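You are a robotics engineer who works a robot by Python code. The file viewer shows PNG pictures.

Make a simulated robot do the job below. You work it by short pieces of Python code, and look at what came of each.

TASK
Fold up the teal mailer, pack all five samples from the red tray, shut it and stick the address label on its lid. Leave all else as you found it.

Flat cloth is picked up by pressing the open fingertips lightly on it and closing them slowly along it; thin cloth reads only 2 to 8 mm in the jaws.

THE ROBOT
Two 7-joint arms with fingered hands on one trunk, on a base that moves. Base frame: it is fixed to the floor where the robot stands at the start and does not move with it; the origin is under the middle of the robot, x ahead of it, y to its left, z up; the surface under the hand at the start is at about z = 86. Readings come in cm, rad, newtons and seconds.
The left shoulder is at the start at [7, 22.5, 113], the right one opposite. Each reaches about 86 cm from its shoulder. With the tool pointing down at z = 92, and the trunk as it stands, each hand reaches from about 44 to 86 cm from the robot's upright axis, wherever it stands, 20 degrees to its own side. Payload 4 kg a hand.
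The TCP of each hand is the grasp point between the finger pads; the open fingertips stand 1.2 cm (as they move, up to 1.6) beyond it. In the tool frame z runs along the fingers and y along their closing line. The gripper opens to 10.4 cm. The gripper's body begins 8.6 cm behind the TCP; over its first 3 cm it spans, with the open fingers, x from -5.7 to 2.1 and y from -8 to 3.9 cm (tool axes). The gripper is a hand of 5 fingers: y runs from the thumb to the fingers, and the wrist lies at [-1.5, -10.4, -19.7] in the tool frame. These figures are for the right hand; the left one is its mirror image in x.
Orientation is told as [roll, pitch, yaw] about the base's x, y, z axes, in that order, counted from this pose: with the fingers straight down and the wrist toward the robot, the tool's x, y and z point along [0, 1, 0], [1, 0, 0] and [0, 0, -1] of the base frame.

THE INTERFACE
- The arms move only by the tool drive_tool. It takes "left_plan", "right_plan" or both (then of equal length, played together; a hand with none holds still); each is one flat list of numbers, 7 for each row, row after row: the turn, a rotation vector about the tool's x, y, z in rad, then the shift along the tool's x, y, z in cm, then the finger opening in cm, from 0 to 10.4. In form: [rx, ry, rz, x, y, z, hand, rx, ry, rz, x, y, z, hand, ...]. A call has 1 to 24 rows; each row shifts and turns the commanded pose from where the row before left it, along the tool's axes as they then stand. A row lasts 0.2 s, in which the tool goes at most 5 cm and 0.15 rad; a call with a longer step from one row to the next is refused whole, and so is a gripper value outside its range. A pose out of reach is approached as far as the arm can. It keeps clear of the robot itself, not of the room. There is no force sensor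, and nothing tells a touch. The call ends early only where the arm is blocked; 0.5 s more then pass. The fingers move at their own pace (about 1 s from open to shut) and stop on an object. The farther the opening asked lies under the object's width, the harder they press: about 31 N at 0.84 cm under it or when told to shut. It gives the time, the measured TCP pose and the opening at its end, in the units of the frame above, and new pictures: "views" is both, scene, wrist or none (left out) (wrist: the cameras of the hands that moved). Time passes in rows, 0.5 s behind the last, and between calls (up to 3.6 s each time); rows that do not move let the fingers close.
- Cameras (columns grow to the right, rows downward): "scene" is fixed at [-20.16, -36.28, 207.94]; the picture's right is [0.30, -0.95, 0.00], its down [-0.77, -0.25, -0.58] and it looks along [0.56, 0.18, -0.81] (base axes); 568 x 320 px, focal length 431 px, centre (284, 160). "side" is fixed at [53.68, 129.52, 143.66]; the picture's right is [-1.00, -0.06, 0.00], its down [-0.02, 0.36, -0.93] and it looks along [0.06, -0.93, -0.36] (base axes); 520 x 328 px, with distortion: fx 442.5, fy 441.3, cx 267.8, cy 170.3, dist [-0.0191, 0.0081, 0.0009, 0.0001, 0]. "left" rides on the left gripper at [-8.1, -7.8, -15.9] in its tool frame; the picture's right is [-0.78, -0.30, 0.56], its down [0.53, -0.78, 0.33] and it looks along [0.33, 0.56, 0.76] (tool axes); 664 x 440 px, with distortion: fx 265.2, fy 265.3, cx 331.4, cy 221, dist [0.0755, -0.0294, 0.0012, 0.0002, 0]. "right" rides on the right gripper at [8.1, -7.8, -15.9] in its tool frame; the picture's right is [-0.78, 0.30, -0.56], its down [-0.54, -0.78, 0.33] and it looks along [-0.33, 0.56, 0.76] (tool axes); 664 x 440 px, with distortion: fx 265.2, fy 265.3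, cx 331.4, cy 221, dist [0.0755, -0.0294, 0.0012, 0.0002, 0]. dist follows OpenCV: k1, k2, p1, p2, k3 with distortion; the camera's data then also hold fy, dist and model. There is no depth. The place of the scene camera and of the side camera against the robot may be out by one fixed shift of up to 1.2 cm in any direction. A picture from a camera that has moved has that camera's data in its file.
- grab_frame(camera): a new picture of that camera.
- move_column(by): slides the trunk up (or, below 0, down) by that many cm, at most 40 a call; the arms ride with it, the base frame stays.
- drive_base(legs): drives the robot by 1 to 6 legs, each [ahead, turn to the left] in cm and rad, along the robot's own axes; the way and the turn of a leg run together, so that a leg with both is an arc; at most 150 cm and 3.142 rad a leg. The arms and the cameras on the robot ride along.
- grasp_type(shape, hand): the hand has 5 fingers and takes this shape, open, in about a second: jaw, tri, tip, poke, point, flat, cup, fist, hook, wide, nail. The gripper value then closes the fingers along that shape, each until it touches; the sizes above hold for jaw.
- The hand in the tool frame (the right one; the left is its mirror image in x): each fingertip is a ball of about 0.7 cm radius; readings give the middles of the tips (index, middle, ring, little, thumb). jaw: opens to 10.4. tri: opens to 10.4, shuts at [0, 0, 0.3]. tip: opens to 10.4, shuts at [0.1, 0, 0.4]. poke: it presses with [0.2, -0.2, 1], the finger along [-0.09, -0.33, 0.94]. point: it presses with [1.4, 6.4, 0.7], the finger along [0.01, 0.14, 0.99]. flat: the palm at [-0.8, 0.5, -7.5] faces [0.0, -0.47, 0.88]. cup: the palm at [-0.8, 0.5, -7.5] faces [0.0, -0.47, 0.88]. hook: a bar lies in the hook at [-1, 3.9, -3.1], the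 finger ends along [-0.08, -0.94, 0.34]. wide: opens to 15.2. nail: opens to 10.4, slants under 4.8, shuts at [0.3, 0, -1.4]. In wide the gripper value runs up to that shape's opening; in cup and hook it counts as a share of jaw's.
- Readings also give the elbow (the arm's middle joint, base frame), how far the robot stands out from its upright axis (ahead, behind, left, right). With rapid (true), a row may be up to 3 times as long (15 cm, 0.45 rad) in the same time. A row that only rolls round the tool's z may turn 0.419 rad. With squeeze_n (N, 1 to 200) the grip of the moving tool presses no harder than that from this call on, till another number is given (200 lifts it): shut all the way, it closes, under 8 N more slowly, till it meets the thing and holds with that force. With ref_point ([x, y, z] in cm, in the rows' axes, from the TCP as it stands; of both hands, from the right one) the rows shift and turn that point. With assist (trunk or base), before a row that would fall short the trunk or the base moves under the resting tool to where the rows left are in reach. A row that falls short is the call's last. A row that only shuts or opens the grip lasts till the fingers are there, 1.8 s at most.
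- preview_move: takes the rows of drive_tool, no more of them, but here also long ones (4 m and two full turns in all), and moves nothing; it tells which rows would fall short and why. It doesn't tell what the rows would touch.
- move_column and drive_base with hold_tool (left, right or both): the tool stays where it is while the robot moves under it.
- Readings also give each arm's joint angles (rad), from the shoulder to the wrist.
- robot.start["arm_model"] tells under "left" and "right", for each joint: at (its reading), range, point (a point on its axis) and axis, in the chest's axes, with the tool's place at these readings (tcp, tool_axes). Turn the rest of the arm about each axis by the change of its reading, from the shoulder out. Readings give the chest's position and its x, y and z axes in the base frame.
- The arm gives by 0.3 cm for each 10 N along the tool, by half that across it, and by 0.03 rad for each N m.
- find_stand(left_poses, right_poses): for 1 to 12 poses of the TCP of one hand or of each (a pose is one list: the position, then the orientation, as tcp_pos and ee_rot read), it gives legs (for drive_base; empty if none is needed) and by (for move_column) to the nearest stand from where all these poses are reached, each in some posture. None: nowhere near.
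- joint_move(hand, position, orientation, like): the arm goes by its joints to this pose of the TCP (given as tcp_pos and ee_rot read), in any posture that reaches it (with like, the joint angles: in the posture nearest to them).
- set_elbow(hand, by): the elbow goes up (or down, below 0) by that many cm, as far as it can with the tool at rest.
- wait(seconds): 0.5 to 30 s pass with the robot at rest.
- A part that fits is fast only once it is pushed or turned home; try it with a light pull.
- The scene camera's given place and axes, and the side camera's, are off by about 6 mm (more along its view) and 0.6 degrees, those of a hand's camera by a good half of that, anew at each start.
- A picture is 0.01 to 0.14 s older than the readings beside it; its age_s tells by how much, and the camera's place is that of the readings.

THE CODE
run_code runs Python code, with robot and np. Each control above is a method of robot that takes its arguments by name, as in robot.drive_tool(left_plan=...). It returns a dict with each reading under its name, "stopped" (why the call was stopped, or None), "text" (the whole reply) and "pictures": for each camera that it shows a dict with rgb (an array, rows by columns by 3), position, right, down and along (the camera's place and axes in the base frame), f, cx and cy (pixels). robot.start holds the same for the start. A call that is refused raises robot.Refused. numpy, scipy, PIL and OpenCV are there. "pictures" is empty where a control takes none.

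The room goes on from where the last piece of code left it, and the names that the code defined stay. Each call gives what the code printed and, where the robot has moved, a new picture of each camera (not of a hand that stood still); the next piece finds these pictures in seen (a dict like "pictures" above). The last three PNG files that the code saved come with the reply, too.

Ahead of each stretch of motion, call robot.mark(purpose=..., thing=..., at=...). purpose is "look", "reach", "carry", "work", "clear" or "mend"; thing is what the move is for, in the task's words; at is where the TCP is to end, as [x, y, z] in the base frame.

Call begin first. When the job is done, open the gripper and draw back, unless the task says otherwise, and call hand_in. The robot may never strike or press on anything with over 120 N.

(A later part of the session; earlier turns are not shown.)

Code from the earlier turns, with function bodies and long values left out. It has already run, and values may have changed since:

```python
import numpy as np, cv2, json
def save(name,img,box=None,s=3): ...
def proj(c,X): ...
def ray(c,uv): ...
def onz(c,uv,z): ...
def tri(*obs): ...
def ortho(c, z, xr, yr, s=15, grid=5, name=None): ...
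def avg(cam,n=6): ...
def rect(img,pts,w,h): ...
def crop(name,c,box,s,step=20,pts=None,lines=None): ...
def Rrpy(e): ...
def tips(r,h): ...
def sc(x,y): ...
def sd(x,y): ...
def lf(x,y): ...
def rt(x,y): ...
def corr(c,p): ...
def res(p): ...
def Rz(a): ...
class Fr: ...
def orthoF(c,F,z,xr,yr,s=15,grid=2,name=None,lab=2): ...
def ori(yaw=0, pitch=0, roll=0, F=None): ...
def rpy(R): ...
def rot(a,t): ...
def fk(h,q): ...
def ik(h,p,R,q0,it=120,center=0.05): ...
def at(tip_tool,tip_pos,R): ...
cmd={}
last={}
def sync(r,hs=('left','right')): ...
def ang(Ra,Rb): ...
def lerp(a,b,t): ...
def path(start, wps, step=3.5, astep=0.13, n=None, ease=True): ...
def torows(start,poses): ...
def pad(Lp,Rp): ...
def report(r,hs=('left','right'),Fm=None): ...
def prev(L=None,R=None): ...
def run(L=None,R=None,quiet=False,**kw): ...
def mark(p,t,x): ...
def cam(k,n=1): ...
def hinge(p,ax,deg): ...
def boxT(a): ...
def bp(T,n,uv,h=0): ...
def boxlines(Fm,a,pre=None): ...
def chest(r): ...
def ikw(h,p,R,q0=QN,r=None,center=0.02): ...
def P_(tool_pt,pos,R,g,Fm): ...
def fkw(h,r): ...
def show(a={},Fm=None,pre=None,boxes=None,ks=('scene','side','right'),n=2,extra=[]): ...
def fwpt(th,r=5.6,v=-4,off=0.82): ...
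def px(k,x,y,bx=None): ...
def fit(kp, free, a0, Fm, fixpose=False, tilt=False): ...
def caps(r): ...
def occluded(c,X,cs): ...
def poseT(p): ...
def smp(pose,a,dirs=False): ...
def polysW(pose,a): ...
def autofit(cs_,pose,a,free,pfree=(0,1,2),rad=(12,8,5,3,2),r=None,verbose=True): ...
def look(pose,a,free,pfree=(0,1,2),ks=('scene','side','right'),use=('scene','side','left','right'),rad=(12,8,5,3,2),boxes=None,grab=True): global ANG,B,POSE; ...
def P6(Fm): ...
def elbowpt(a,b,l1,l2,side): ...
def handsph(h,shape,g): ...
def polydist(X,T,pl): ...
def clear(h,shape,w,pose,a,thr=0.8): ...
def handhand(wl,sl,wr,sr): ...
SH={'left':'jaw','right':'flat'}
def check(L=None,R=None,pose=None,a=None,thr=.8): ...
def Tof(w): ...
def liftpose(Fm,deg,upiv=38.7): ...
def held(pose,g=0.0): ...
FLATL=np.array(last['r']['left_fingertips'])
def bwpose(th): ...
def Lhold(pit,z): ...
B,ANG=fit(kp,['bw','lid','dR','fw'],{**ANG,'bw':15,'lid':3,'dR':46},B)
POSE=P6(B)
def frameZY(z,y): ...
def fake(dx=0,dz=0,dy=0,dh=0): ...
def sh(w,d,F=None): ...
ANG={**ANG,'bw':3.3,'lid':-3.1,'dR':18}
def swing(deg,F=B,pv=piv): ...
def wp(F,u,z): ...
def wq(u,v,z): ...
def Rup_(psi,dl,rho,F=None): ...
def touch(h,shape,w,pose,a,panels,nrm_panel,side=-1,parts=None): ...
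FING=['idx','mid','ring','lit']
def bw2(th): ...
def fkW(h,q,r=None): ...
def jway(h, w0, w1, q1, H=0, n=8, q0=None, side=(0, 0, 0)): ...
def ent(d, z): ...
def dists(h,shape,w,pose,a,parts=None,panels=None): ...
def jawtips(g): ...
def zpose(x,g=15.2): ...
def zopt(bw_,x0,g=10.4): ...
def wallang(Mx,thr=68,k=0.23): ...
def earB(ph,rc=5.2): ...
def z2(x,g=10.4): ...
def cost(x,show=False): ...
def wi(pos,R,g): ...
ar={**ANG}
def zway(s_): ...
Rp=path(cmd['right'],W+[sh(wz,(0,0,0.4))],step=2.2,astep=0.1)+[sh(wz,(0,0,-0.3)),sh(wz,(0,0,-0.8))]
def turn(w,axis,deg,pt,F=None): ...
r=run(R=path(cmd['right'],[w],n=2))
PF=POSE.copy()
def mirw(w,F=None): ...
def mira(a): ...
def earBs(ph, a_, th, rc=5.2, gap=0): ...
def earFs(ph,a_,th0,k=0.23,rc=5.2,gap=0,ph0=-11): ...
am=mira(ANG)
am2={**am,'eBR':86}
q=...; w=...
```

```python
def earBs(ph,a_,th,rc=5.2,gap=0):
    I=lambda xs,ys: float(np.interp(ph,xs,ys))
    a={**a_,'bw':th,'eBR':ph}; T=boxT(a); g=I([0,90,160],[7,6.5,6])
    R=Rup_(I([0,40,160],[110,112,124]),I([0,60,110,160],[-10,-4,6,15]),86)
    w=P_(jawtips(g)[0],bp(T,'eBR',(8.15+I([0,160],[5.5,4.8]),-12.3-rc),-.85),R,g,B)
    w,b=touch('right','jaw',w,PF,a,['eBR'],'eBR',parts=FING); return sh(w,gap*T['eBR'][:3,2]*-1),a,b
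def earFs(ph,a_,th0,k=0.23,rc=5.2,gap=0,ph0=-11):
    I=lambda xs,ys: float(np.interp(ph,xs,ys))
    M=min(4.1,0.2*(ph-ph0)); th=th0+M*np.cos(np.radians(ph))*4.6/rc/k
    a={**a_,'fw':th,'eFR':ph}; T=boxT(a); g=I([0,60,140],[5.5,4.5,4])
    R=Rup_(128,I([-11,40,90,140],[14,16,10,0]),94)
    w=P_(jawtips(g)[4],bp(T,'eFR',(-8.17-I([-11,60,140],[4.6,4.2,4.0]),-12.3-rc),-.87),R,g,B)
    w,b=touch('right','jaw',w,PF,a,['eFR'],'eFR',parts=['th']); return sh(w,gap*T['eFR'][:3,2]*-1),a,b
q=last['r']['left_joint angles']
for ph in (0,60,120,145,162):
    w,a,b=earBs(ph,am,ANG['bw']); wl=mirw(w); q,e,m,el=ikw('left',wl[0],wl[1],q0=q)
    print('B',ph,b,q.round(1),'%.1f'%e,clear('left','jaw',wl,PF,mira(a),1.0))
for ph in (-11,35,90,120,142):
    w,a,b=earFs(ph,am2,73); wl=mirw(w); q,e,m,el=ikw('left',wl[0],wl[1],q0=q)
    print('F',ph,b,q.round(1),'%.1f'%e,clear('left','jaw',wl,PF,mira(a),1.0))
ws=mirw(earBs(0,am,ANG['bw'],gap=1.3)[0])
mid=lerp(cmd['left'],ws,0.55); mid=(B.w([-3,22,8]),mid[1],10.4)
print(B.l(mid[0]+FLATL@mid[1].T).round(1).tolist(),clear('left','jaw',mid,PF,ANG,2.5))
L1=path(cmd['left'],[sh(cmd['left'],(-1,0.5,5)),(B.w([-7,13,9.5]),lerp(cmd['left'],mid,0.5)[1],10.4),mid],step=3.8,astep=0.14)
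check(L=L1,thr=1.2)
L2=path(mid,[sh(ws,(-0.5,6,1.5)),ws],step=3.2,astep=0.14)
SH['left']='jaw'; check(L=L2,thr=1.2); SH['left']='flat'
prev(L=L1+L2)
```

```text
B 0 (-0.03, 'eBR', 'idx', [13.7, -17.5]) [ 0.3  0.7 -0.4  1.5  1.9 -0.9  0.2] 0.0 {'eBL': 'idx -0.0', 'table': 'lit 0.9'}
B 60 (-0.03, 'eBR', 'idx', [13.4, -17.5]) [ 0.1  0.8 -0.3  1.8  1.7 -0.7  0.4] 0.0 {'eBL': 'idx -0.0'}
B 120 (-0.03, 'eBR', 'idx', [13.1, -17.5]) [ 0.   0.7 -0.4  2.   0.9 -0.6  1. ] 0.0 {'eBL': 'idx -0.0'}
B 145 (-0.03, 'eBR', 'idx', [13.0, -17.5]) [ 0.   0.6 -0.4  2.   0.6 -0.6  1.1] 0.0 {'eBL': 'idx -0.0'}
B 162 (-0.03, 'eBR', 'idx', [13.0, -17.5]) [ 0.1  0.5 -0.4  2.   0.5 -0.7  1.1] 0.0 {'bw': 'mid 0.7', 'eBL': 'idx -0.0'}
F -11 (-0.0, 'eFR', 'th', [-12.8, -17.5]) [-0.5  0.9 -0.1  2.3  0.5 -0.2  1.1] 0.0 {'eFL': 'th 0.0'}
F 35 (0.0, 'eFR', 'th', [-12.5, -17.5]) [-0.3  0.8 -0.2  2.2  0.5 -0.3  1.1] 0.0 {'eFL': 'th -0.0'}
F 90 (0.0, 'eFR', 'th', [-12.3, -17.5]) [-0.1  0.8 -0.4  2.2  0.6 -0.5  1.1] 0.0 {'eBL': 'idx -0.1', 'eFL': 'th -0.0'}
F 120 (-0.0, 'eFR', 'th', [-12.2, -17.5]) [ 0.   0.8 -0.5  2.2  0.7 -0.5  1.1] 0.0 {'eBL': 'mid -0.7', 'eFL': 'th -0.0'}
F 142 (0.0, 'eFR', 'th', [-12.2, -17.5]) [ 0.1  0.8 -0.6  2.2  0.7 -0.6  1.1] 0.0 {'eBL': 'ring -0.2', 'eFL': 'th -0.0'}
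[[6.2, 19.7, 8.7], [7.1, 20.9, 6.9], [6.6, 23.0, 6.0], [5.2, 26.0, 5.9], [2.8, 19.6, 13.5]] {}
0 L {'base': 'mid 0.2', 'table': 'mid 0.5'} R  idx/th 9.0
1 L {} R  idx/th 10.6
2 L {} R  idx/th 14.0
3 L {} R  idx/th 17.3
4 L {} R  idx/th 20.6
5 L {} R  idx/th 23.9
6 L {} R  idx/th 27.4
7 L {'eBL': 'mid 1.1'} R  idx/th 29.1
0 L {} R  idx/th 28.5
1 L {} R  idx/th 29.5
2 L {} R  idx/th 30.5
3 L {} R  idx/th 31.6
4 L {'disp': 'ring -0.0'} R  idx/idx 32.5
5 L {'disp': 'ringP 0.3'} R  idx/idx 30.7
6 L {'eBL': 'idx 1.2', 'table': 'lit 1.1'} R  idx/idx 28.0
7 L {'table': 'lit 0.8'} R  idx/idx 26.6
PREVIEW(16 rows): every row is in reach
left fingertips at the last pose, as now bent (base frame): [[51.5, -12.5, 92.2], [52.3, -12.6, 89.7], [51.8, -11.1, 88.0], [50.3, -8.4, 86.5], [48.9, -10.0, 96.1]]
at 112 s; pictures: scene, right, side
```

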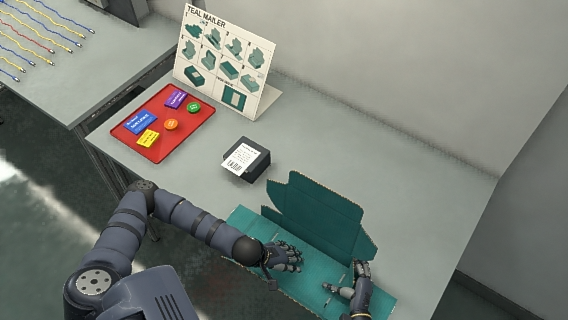

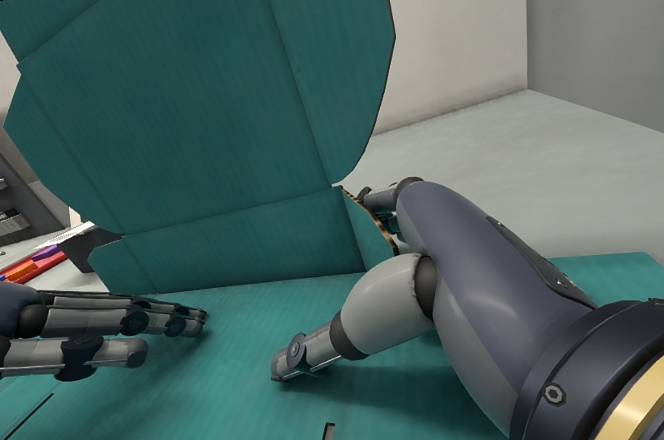

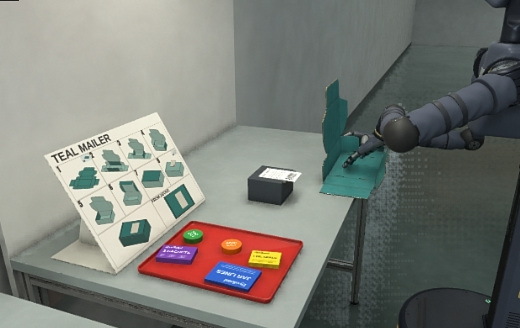

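```python
def earBs(ph,a_,th,rc=5.2,gap=0):
    I=lambda xs,ys: float(np.interp(ph,xs,ys))
    a={**a_,'bw':th,'eBR':ph}; T=boxT(a); g=I([0,90,160],[7,6.5,6])
    R=Rup_(I([0,40,160],[112,113,124]),I([0,60,110,160],[0,0,6,15]),86)
    w=P_(jawtips(g)[0],bp(T,'eBR',(8.15+I([0,160],[5.5,4.8]),-12.3-rc),-.85),R,g,B)
    w,b=touch('right','jaw',w,PF,a,['eBR'],'eBR',parts=FING); return sh(w,gap*T['eBR'][:3,2]*-1),a,b
ws=mirw(earBs(0,am,ANG['bw'],gap=0.9)[0])
mid=lerp(cmd['left'],ws,0.6); mid=(B.w([-4.5,20,7.5]),mid[1],10.4)
L1=path(cmd['left'],[sh(cmd['left'],(-1,0.5,5)),(B.w([-7,13,8.5]),lerp(cmd['left'],mid,0.5)[1],10.4),mid],step=3.8,astep=0.14)
check(L=L1,thr=1.5)
via=sh(ws,(-3.2,4.8,1.5)); via2=sh(ws,(-0.2,3.9,0.8))
L2=path(mid,[via,via2,ws],step=2.8,astep=0.14)
SH['left']='jaw'; check(L=L2,thr=3); SH['left']='flat'
```

```text
0 L {'base': 'mid 0.3', 'table': 'mid 0.6'} R  idx/th 9.0
1 L {} R  idx/th 10.9
2 L {} R  idx/th 14.2
3 L {} R  idx/th 17.5
4 L {} R  idx/th 20.7
5 L {} R  idx/th 23.5
6 L {} R  idx/th 26.5
7 L {} R  idx/th 28.0
0 L {'eFL': 'th 2.5'} R  idx/th 27.1
1 L {} R  idx/th 28.2
2 L {} R  idx/th 29.3
3 L {'eBL': 'idx 2.4', 'iL': 'lit 2.6', 'table': 'lit 2.8'} R  idx/th 30.4
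4 L {'eBL': 'idx 1.5', 'iL': 'lit 2.0', 'table': 'lit 2.3', 'disp': 'ring 2.7'} R  th/th 30.4
5 L {'eBL': 'idx 1.1', 'iL': 'lit 2.4', 'table': 'lit 1.7', 'disp': 'ringP 1.5'} R  th/th 29.5
6 L {'eBL': 'idx 0.8', 'sL': 'ring 2.5', 'bL': 'lit 2.4', 'iL': 'lit 2.1', 'table': 'lit 1.2', 'disp': 'palm 3.0'} R  th/th 27.0
7 L {'eBL': 'idx 0.9', 'sL': 'lit 1.8', 'bL': 'lit 2.0', 'iL': 'lit 1.9', 'table': 'lit 1.0'} R  th/th 25.7
at 112 s; pictures: none, as the robot has not moved
```

```python
mark('reach','teal mailer back left ear',ws[0])
run(L=L1,R=path(cmd['right'],[sh(cmd['right'],(0,0,-0.4))],n=2),quiet=True)
robot.grasp_type(shape='jaw',hand='left'); SH['left']='jaw'
run(L=L2,quiet=True)
W=[mirw(earBs(p,am,ANG['bw'])[0]) for p in (0,20,40,60,80,100,120,140,162)]
L3=path(cmd['left'],W,step=2.0)
wf=mirw(earFs(-11,am2,73,gap=0.9)[0])
bk=[mirw(earBs(p,am,ANG['bw'])[0]) for p in (125,90)]
L4=path(L3[-1],bk+[sh(lerp(bk[-1],wf,0.5),(2.5,6.2,0.5)),sh(wf,(0.3,4.6,1.0)),wf],step=3.4,astep=0.14)
a86={**ANG,'eBL':86}
check(L=L4,a=a86,thr=1.0)
ok=prev(L=L3+L4)
bad=any(float(v.split()[1])<0.3 for w in L4 for k,v in clear('left','jaw',w,PF,a86,1).items() if k!='eBL')
if ok and not bad:
    mark('work','teal mailer back left ear',L3[-1][0])
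    run(L=L3+L4)
    look(PF,a86,['bw','eBL','fw'],ks=('scene','right','left'))
```

```text
0 L {'eBL': 'mid -0.9'} R  th/th 16.1
1 L {'eBL': 'mid -0.8'} R  th/th 19.4
2 L {'eBL': 'idx 0.9'} R  idx/th 22.8
3 L {} R  th/th 25.9
4 L {} R  th/th 29.1
5 L {} R  idx/th 30.3
6 L {'eFL': 'th 1.0'} R  idx/th 31.1
7 L {'eFL': 'th 0.4'} R  idx/th 28.2
8 L {'eFL': 'th 0.9'} R  idx/th 26.6
PREVIEW(19 rows): every row is in reach
left fingertips at the last pose, as now bent (base frame): [[30.6, -7.6, 91.8], [31.0, -6.6, 90.5], [31.4, -5.4, 89.5], [31.8, -3.4, 89.0], [22.5, -6.5, 89.6]]
t 122.7
left tcp(B) [-8.84 17.9   4.54] err [-0.01 -0.04 -0.12] rot err [-0.002 -0.002 -0.002] w 5.49 q [ 0.47  1.36 -1.43  2.26  2.08  0.54 -0.12]
   tips(B) [[-5.36, 17.91, 5.56], [-5.33, 18.83, 4.23], [-5.2, 20.19, 3.19], [-5.42, 22.15, 2.67], [-12.12, 17.01, 3.59]]
pose [ 30.27 -26.29  -0.27   0.     0.     0.  ] yaw -15.5 TB [  4.11 -17.63   0.  ] {'bw': '83.0+-0.1', 'eBL': '87.1+-2.8', 'fw': '71.3+-0.5'} n [187, 113, 89, 25] med 0.49
at 123 s; pictures: scene, left, side, a.png, b.png, c.png
```

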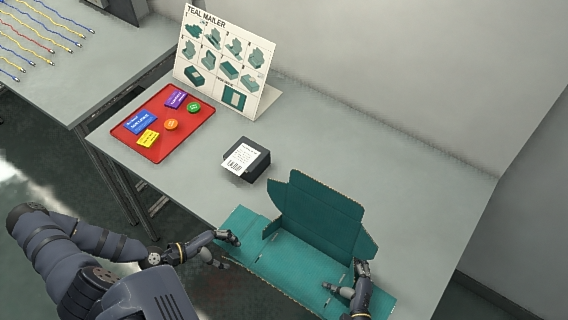

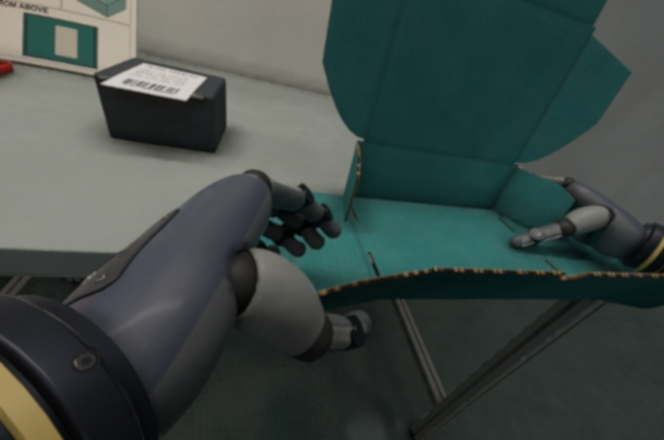

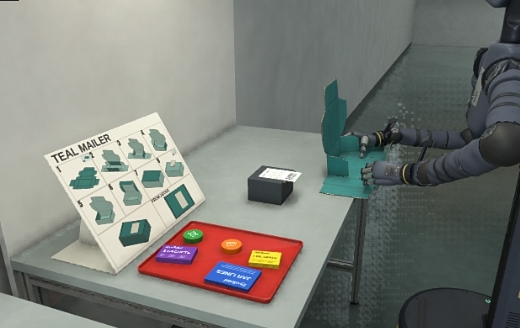

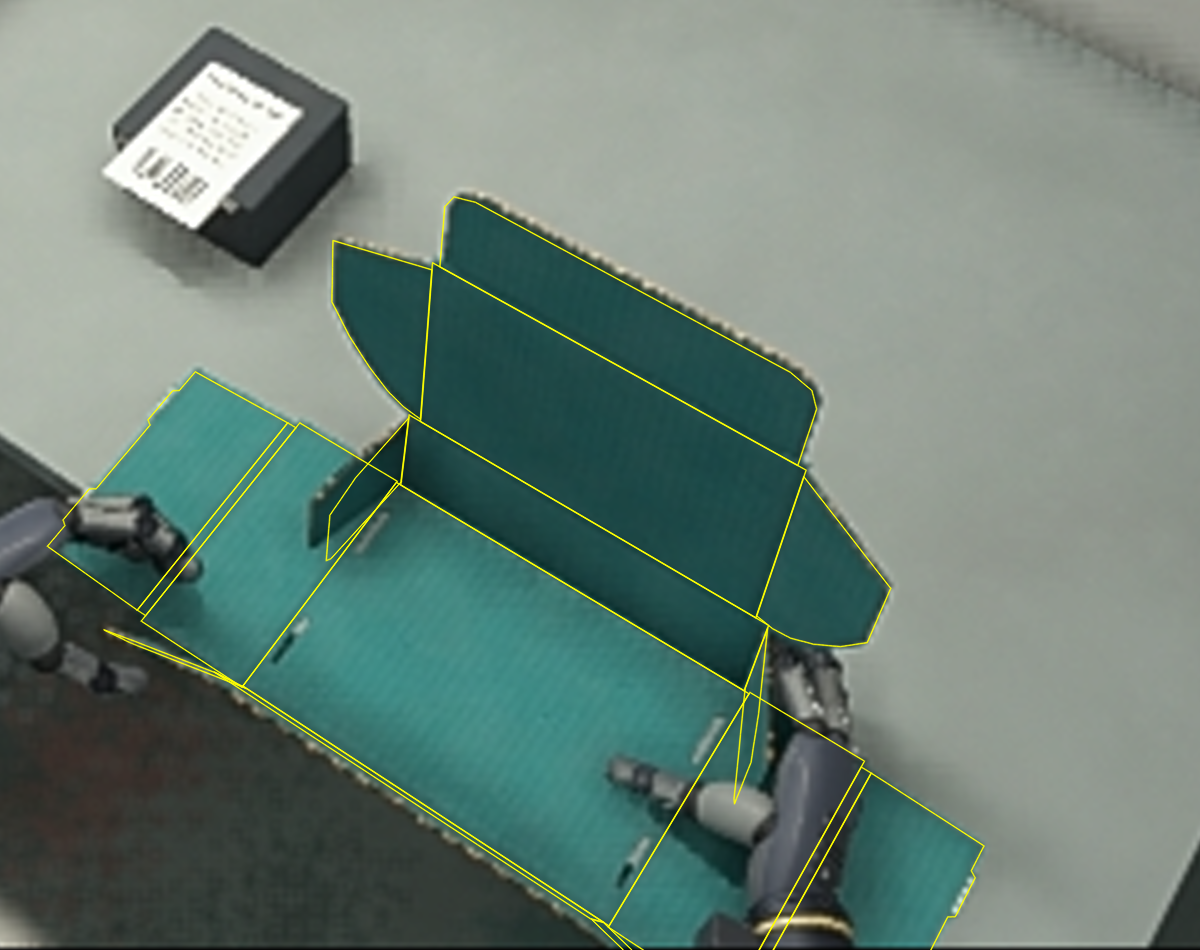

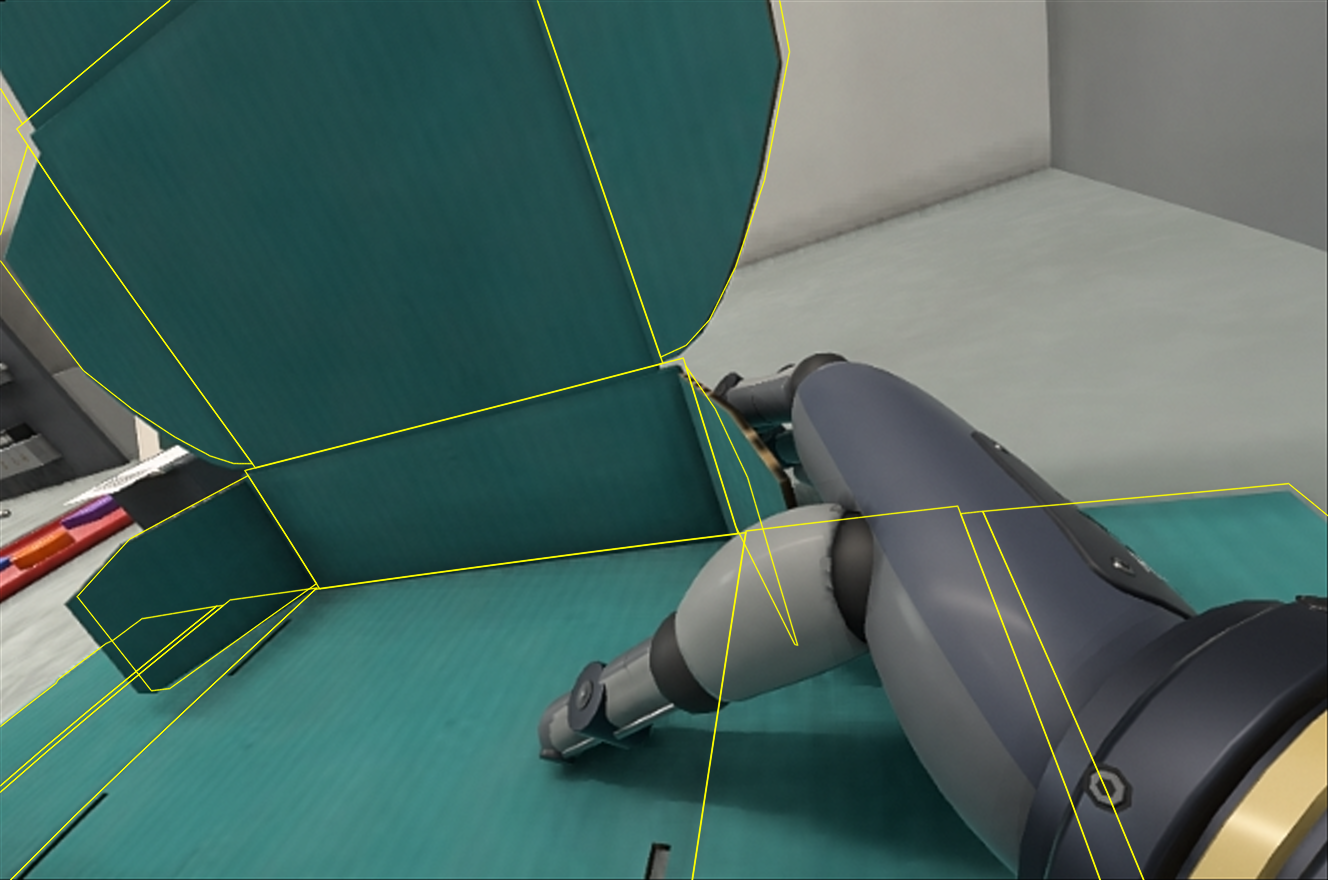

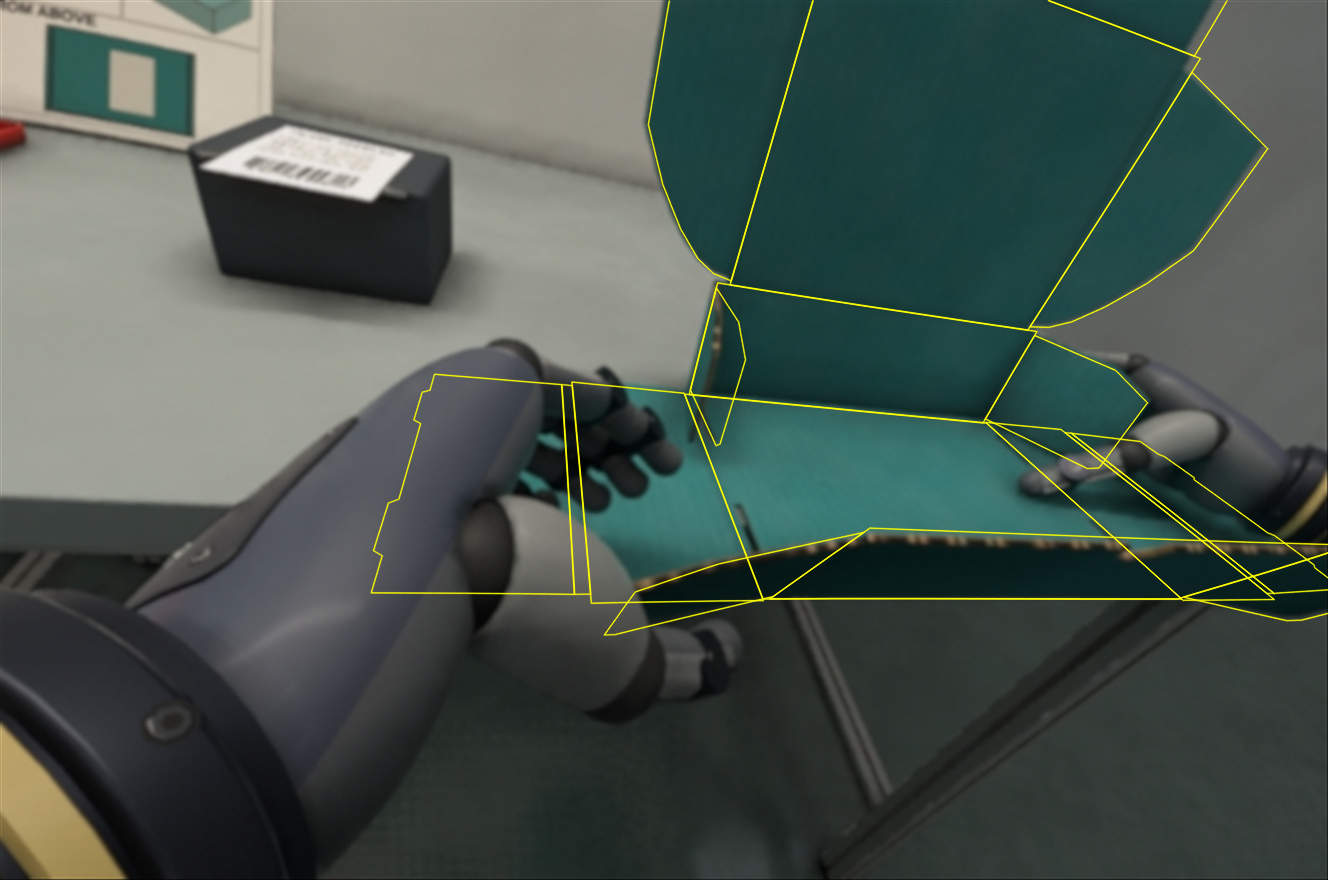

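```python
PF=POSE.copy(); ANG['eBL']=78; am=mira(ANG)
def sideang(al,be,a_):
    a={**a_,'sR':al,'bR':min(be/2,90),'iR':be-min(be/2,90)}
    for e in ('eBR','eFR'): a[e]=max(a_[e],float(np.interp(al,[40,70,90],[60,84,90])))
    return a
def sidepose(al,be,a_,u0=-5.9,uc=0.2,gfix=None,gap=0):
    Ia=lambda xs,ys: float(np.interp(al,xs,ys)); Ib=lambda xs,ys: float(np.interp(be,xs,ys))
    a=sideang(al,be,a_); T=boxT(a); A_=[0,15,35,60,90]
    yaw=Ia(A_,[52,56,68,82,90]); pit=Ia(A_,[-72,-72,-68,-58,-48])+Ib([7,40,70,95,135,165,180],[0,10,20,28,38,45,48])
    u=Ia(A_,[u0,u0+.3,u0+1.2,-2.5,uc-.5])+Ib([7,50],[0,.5]); d=Ia(A_,[3.2,3.6,4.2,4.9,5.6])+Ib([7,40,95,135],[0,0.1,-.5,-.8])
    def mk(g):
        w=P_(jawtips(g)[1],bp(T,'iR',(u,-20.85-d),-.85-gap),ori(yaw,pit,0,B),g,B)
        w,b=touch('right','jaw',w,PF,a,['iR'],'iR',parts=FING); return sh(w,-gap*T['iR'][:3,2]),b
    g=Ia([0,20,45],[10.4,10,7])
    if be>=60:
        f=lambda g: touch('right','jaw',mk(g)[0],PF,a,['sR'],'sR',parts=['th'])[1][0]
        gs=np.arange(0.4,9,0.1); 
        def vout(g):
            w=mk(g)[0]; return B.l(w[0]+w[1]@jawtips(g)[4])[1]
        tgt=-13.5-Ib([60,85],[1.0,0.05]); g=float(np.interp(-tgt,[-vout(x) for x in gs[::6]],gs[::6]))
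    if gfix is not None: g=gfix
    w,b=mk(g); return w,a,b
am3={**am,'eFR':73,'fw':72}
q=np.array([0.0,0.6,-0.2,1.5,0.8,-0.5,-0.5])
KS=[(0,0),(6,4),(15,7),(25,7),(35,7),(47,7),(60,7),(75,7),(90,7),(90,25),(90,45),(90,60),(90,75),(90,95),(90,115),(90,135),(90,155),(90,170),(90,180)]
for al,be in KS:
    w,a,b=sidepose(al,be,am3); wl=mirw(w); q,e,m,el=ikw('left',wl[0],wl[1],q0=q)
    Tp=B.l(wl[0]+(jawtips(w[2])*[-1,1,1])@wl[1].T).round(1)
    print(al,be,'g%.1f'%w[2],b[2:],Tp[[1,4]].tolist(),'wr',B.l(wl[0]+wl[1]@[1.5,-10.4,-19.7]).round(0),q.round(1),'%.1f'%e,clear('left','jaw',wl,PF,mira(a),1.0),handhand(wl,'jaw',cmd['right'],'jaw'))
```

```text
0 0 g10.4 ('mid', [-8.0, -26.7]) [[-5.9, 24.1, -2.0], [-9.1, 26.4, -13.3]] wr [-20.  43. -11.] [-0.1  0.2  0.4  1.1  2.2 -1.6 -2.1] 0.0 {'iL': 'mid -0.0', 'table': 'lit 0.8'} idx/th 31.1
6 4 g10.3 ('mid', [-7.8, -27.1]) [[-5.8, 24.4, -0.2], [-8.9, 26.8, -11.3]] wr [-20.  44.  -9.] [-0.1  0.2  0.4  1.2  2.2 -1.6 -2. ] 0.0 {'iL': 'mid -0.0', 'table': 'lit 0.6'} idx/th 31.5
15 7 g10.1 ('mid', [-7.9, -28.1]) [[-5.6, 24.4, 2.5], [-8.6, 26.8, -8.5]] wr [-19.  45.  -7.] [-0.2  0.2  0.4  1.3  2.2 -1.6 -1.9] 0.0 {'iL': 'mid -0.0'} idx/th 31.6
25 7 g9.4 ('idx', [-6.7, -24.1]) [[-5.2, 24.0, 4.7], [-7.9, 26.9, -5.5]] wr [-16.  46.  -3.] [-0.1  0.3  0.3  1.4  2.2 -1.6 -1.8] 0.0 {'iL': 'idx 0.0'} idx/th 31.6
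35 7 g8.2 ('idx', [-6.3, -24.6]) [[-4.7, 23.3, 6.8], [-7.1, 26.4, -2.2]] wr [-13.  46.   0.] [-0.1  0.4  0.3  1.4  2.2 -1.6 -1.7] 0.0 {'iL': 'idx 0.0'} idx/th 31.5
47 7 g7.0 ('idx', [-5.3, -25.1]) [[-3.6, 21.8, 9.2], [-5.7, 25.3, 1.6]] wr [-10.  46.   5.] [-0.   0.4  0.2  1.5  2.2 -1.5 -1.6] 0.0 {'iL': 'idx 0.0'} idx/th 30.7
60 7 g7.0 ('idx', [-4.2, -25.7]) [[-2.5, 19.6, 11.4], [-4.2, 24.0, 4.3]] wr [-6. 44. 10.] [ 0.1  0.5  0.1  1.5  2.2 -1.5 -1.5] 0.0 {'iL': 'idx -0.0'} mid/th 29.5
75 7 g7.0 ('idx', [-3.1, -26.1]) [[-1.4, 16.4, 13.2], [-2.9, 21.5, 6.5]] wr [-3. 41. 14.] [ 0.2  0.6 -0.1  1.6  2.1 -1.5 -1.4] 0.0 {'iL': 'idx 0.0'} mid/th 27.3
90 7 g7.0 ('mid', [-0.3, -26.4]) [[-0.3, 12.7, 14.0], [-1.4, 18.5, 7.8]] wr [ 0. 37. 17.] [ 0.3  0.6 -0.2  1.6  2.1 -1.4 -1.3] 0.0 {'iL': 'mid 0.0'} mid/th 24.7
90 25 g7.0 ('mid', [-0.1, -26.5]) [[-0.1, 10.8, 13.8], [-1.2, 17.2, 8.2]] wr [ 0. 35. 19.] [ 0.4  0.6 -0.3  1.6  2.  -1.4 -1.3] 0.0 {'iL': 'mid 0.0'} mid/th 23.0
90 45 g7.0 ('mid', [0.1, -26.5]) [[0.1, 9.0, 12.9], [-1.0, 15.9, 8.0]] wr [ 1. 33. 20.] [ 0.4  0.7 -0.4  1.7  1.9 -1.3 -1.2] 0.0 {'iL': 'mid -0.0'} mid/th 21.0
90 60 g6.1 ('mid', [0.2, -26.3]) [[0.2, 8.0, 11.7], [-0.9, 14.5, 7.9]] wr [ 1. 31. 22.] [ 0.5  0.7 -0.5  1.7  1.9 -1.2 -1.1] 0.0 {'iL': 'mid -0.0'} mid/th 19.5
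90 75 g5.8 ('mid', [0.2, -26.2]) [[0.2, 7.3, 10.4], [-0.9, 13.9, 7.3]] wr [ 1. 29. 22.] [ 0.6  0.7 -0.6  1.7  1.8 -1.2 -1.1] 0.0 {'sL': 'th 0.4', 'bL': 'th 0.5', 'iL': 'mid -0.0'} mid/th 18.2
90 95 g5.4 ('mid', [0.2, -26.0]) [[0.2, 7.0, 8.5], [-0.9, 13.6, 6.3]] wr [ 1. 27. 23.] [ 0.6  0.7 -0.7  1.7  1.8 -1.2 -1. ] 0.0 {'eFL': 'th 0.8', 'sL': 'th 0.0', 'bL': 'th 0.7', 'iL': 'mid -0.0'} mid/th 16.9
90 115 g5.0 ('mid', [0.2, -25.8]) [[0.2, 7.2, 6.7], [-0.9, 13.6, 5.2]] wr [ 1. 26. 23.] [ 0.7  0.7 -0.8  1.7  1.7 -1.1 -1. ] 0.0 {'eFL': 'th 0.6', 'sL': 'th 0.0', 'iL': 'mid 0.0'} mid/th 16.2
90 135 g4.1 ('mid', [0.2, -25.7]) [[0.2, 8.1, 5.1], [-0.9, 13.6, 4.3]] wr [ 1. 24. 23.] [ 0.8  0.8 -0.9  1.7  1.7 -1.1 -0.9] 0.0 {'eFL': 'th 0.5', 'sL': 'th 0.1', 'iL': 'mid 0.0'} mid/th 16.3
90 155 g2.8 ('mid', [0.2, -25.6]) [[0.2, 9.2, 3.8], [-0.9, 13.6, 3.6]] wr [ 1. 24. 23.] [ 0.8  0.8 -1.   1.7  1.6 -1.1 -0.9] 0.0 {'eFL': 'th 0.4', 'sL': 'th 0.1', 'iL': 'mid 0.0'} mid/th 16.3
90 170 g1.7 ('mid', [0.2, -25.7]) [[0.2, 10.3, 3.2], [-0.9, 13.6, 3.2]] wr [ 1. 23. 23.] [ 0.9  0.8 -1.1  1.7  1.6 -1.1 -0.8] 0.0 {'eFL': 'th 0.4', 'sL': 'th 0.0', 'iL': 'mid -0.0'} mid/th 16.4
90 180 g0.9 ('idx', [-1.5, -25.6]) [[0.2, 11.2, 2.9], [-0.9, 13.5, 3.0]] wr [ 1. 23. 23.] [ 0.9  0.8 -1.1  1.8  1.6 -1.1 -0.8] 0.0 {'eBL': 'ring 0.4', 'eFL': 'idx 0.3', 'sL': 'th 0.0', 'iL': 'mid -0.0'} mid/th 16.7
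at 123 s; pictures: none, as the robot has not moved
```

```python
def tipw(h,pos,R,g,i=1): return P_(jawtips(g)[i]*([-1,1,1] if h=='left' else 1),pos,R,g,B)
am2=mira(ANG)
W=[mirw(earFs(p,am2,72)[0]) for p in (-11,10,35,60,80,100,120,145)]
L1=path(cmd['left'],W,step=2.0)
w0=mirw(sidepose(0,0,am3,gap=0.6)[0])
bk=[mirw(earFs(p,am2,72)[0]) for p in (110,80)]
Rm=lambda t: lerp(bk[-1],w0,t)[1]
L2=path(L1[-1],bk+[tipw('left',(-1.5,20.5,6.5),Rm(0.1),5.5),tipw('left',(-8,25.5,6),Rm(0.45),8),tipw('left',(-12,27.5,0.5),Rm(0.85),10.4),tipw('left',(-9.3,27,-2.4),Rm(1),10.4),w0],step=3.6,astep=0.145)
aL={**ANG,'eFL':75}
check(L=L2,a=aL,thr=1.2)
prev(L=L1+L2)
```

```text
0 L {'eBL': 'ring -0.4', 'eFL': 'th -0.3'} R  idx/th 18.4
1 L {'eBL': 'mid -0.6', 'eFL': 'th -0.9'} R  th/th 21.4
2 L {} R  th/th 24.3
3 L {} R  idx/th 27.6
4 L {} R  idx/th 29.4
5 L {} R  idx/th 31.2
6 L {} R  idx/th 33.2
7 L {} R  idx/th 34.1
8 L {} R  idx/th 34.7
9 L {} R  idx/th 35.4
10 L {} R  idx/th 35.9
11 L {} R  idx/th 35.0
12 L {'iL': 'ring 1.0'} R  idx/th 32.5
13 L {'iL': 'mid 0.5', 'table': 'lit 0.8'} R  idx/th 31.1
PREVIEW(24 rows): every row is in reach
left fingertips at the last pose, as now bent (base frame): [[29.2, -1.6, 81.1], [30.8, -0.9, 81.1], [32.2, 0.0, 81.3], [33.2, 1.7, 81.7], [28.9, 0.7, 74.4]]
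at 123 s; pictures: scene, side
```

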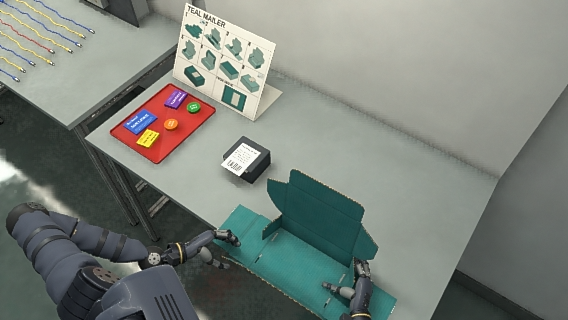

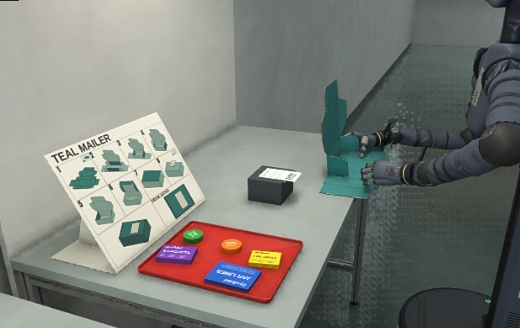

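```python
mark('work','teal mailer front left ear',L1[-1][0])
run(L=L1+L2)
look(PF,aL,['bw','eFL','fw'],ks=('scene','right','left'))
```

```text
t 128.7
left tcp(B) [-7.86 25.13 -8.18] err [ 0.27  0.01 -0.03] rot err [-0.    -0.     0.003] w 10.15 q [ 0.47  0.88 -1.71  1.09  0.82  1.53  0.14]
   tips(B) [[-7.04, 23.2, -2.66], [-5.67, 24.1, -2.69], [-4.48, 25.36, -2.55], [-4.55, 27.9, -2.3], [-8.93, 26.33, -14.0]]
pose [ 30.21 -26.21  -0.27   0.     0.     0.  ] yaw -15.6 TB [  4.03 -17.57   0.  ] {'bw': '84.4+-0.1', 'eFL': '61.1+-13.1', 'fw': '64.7+-0.5'} n [118, 144, 51, 23] med 0.48
at 129 s; pictures: scene, left, side, a.png, b.png, c.png
```

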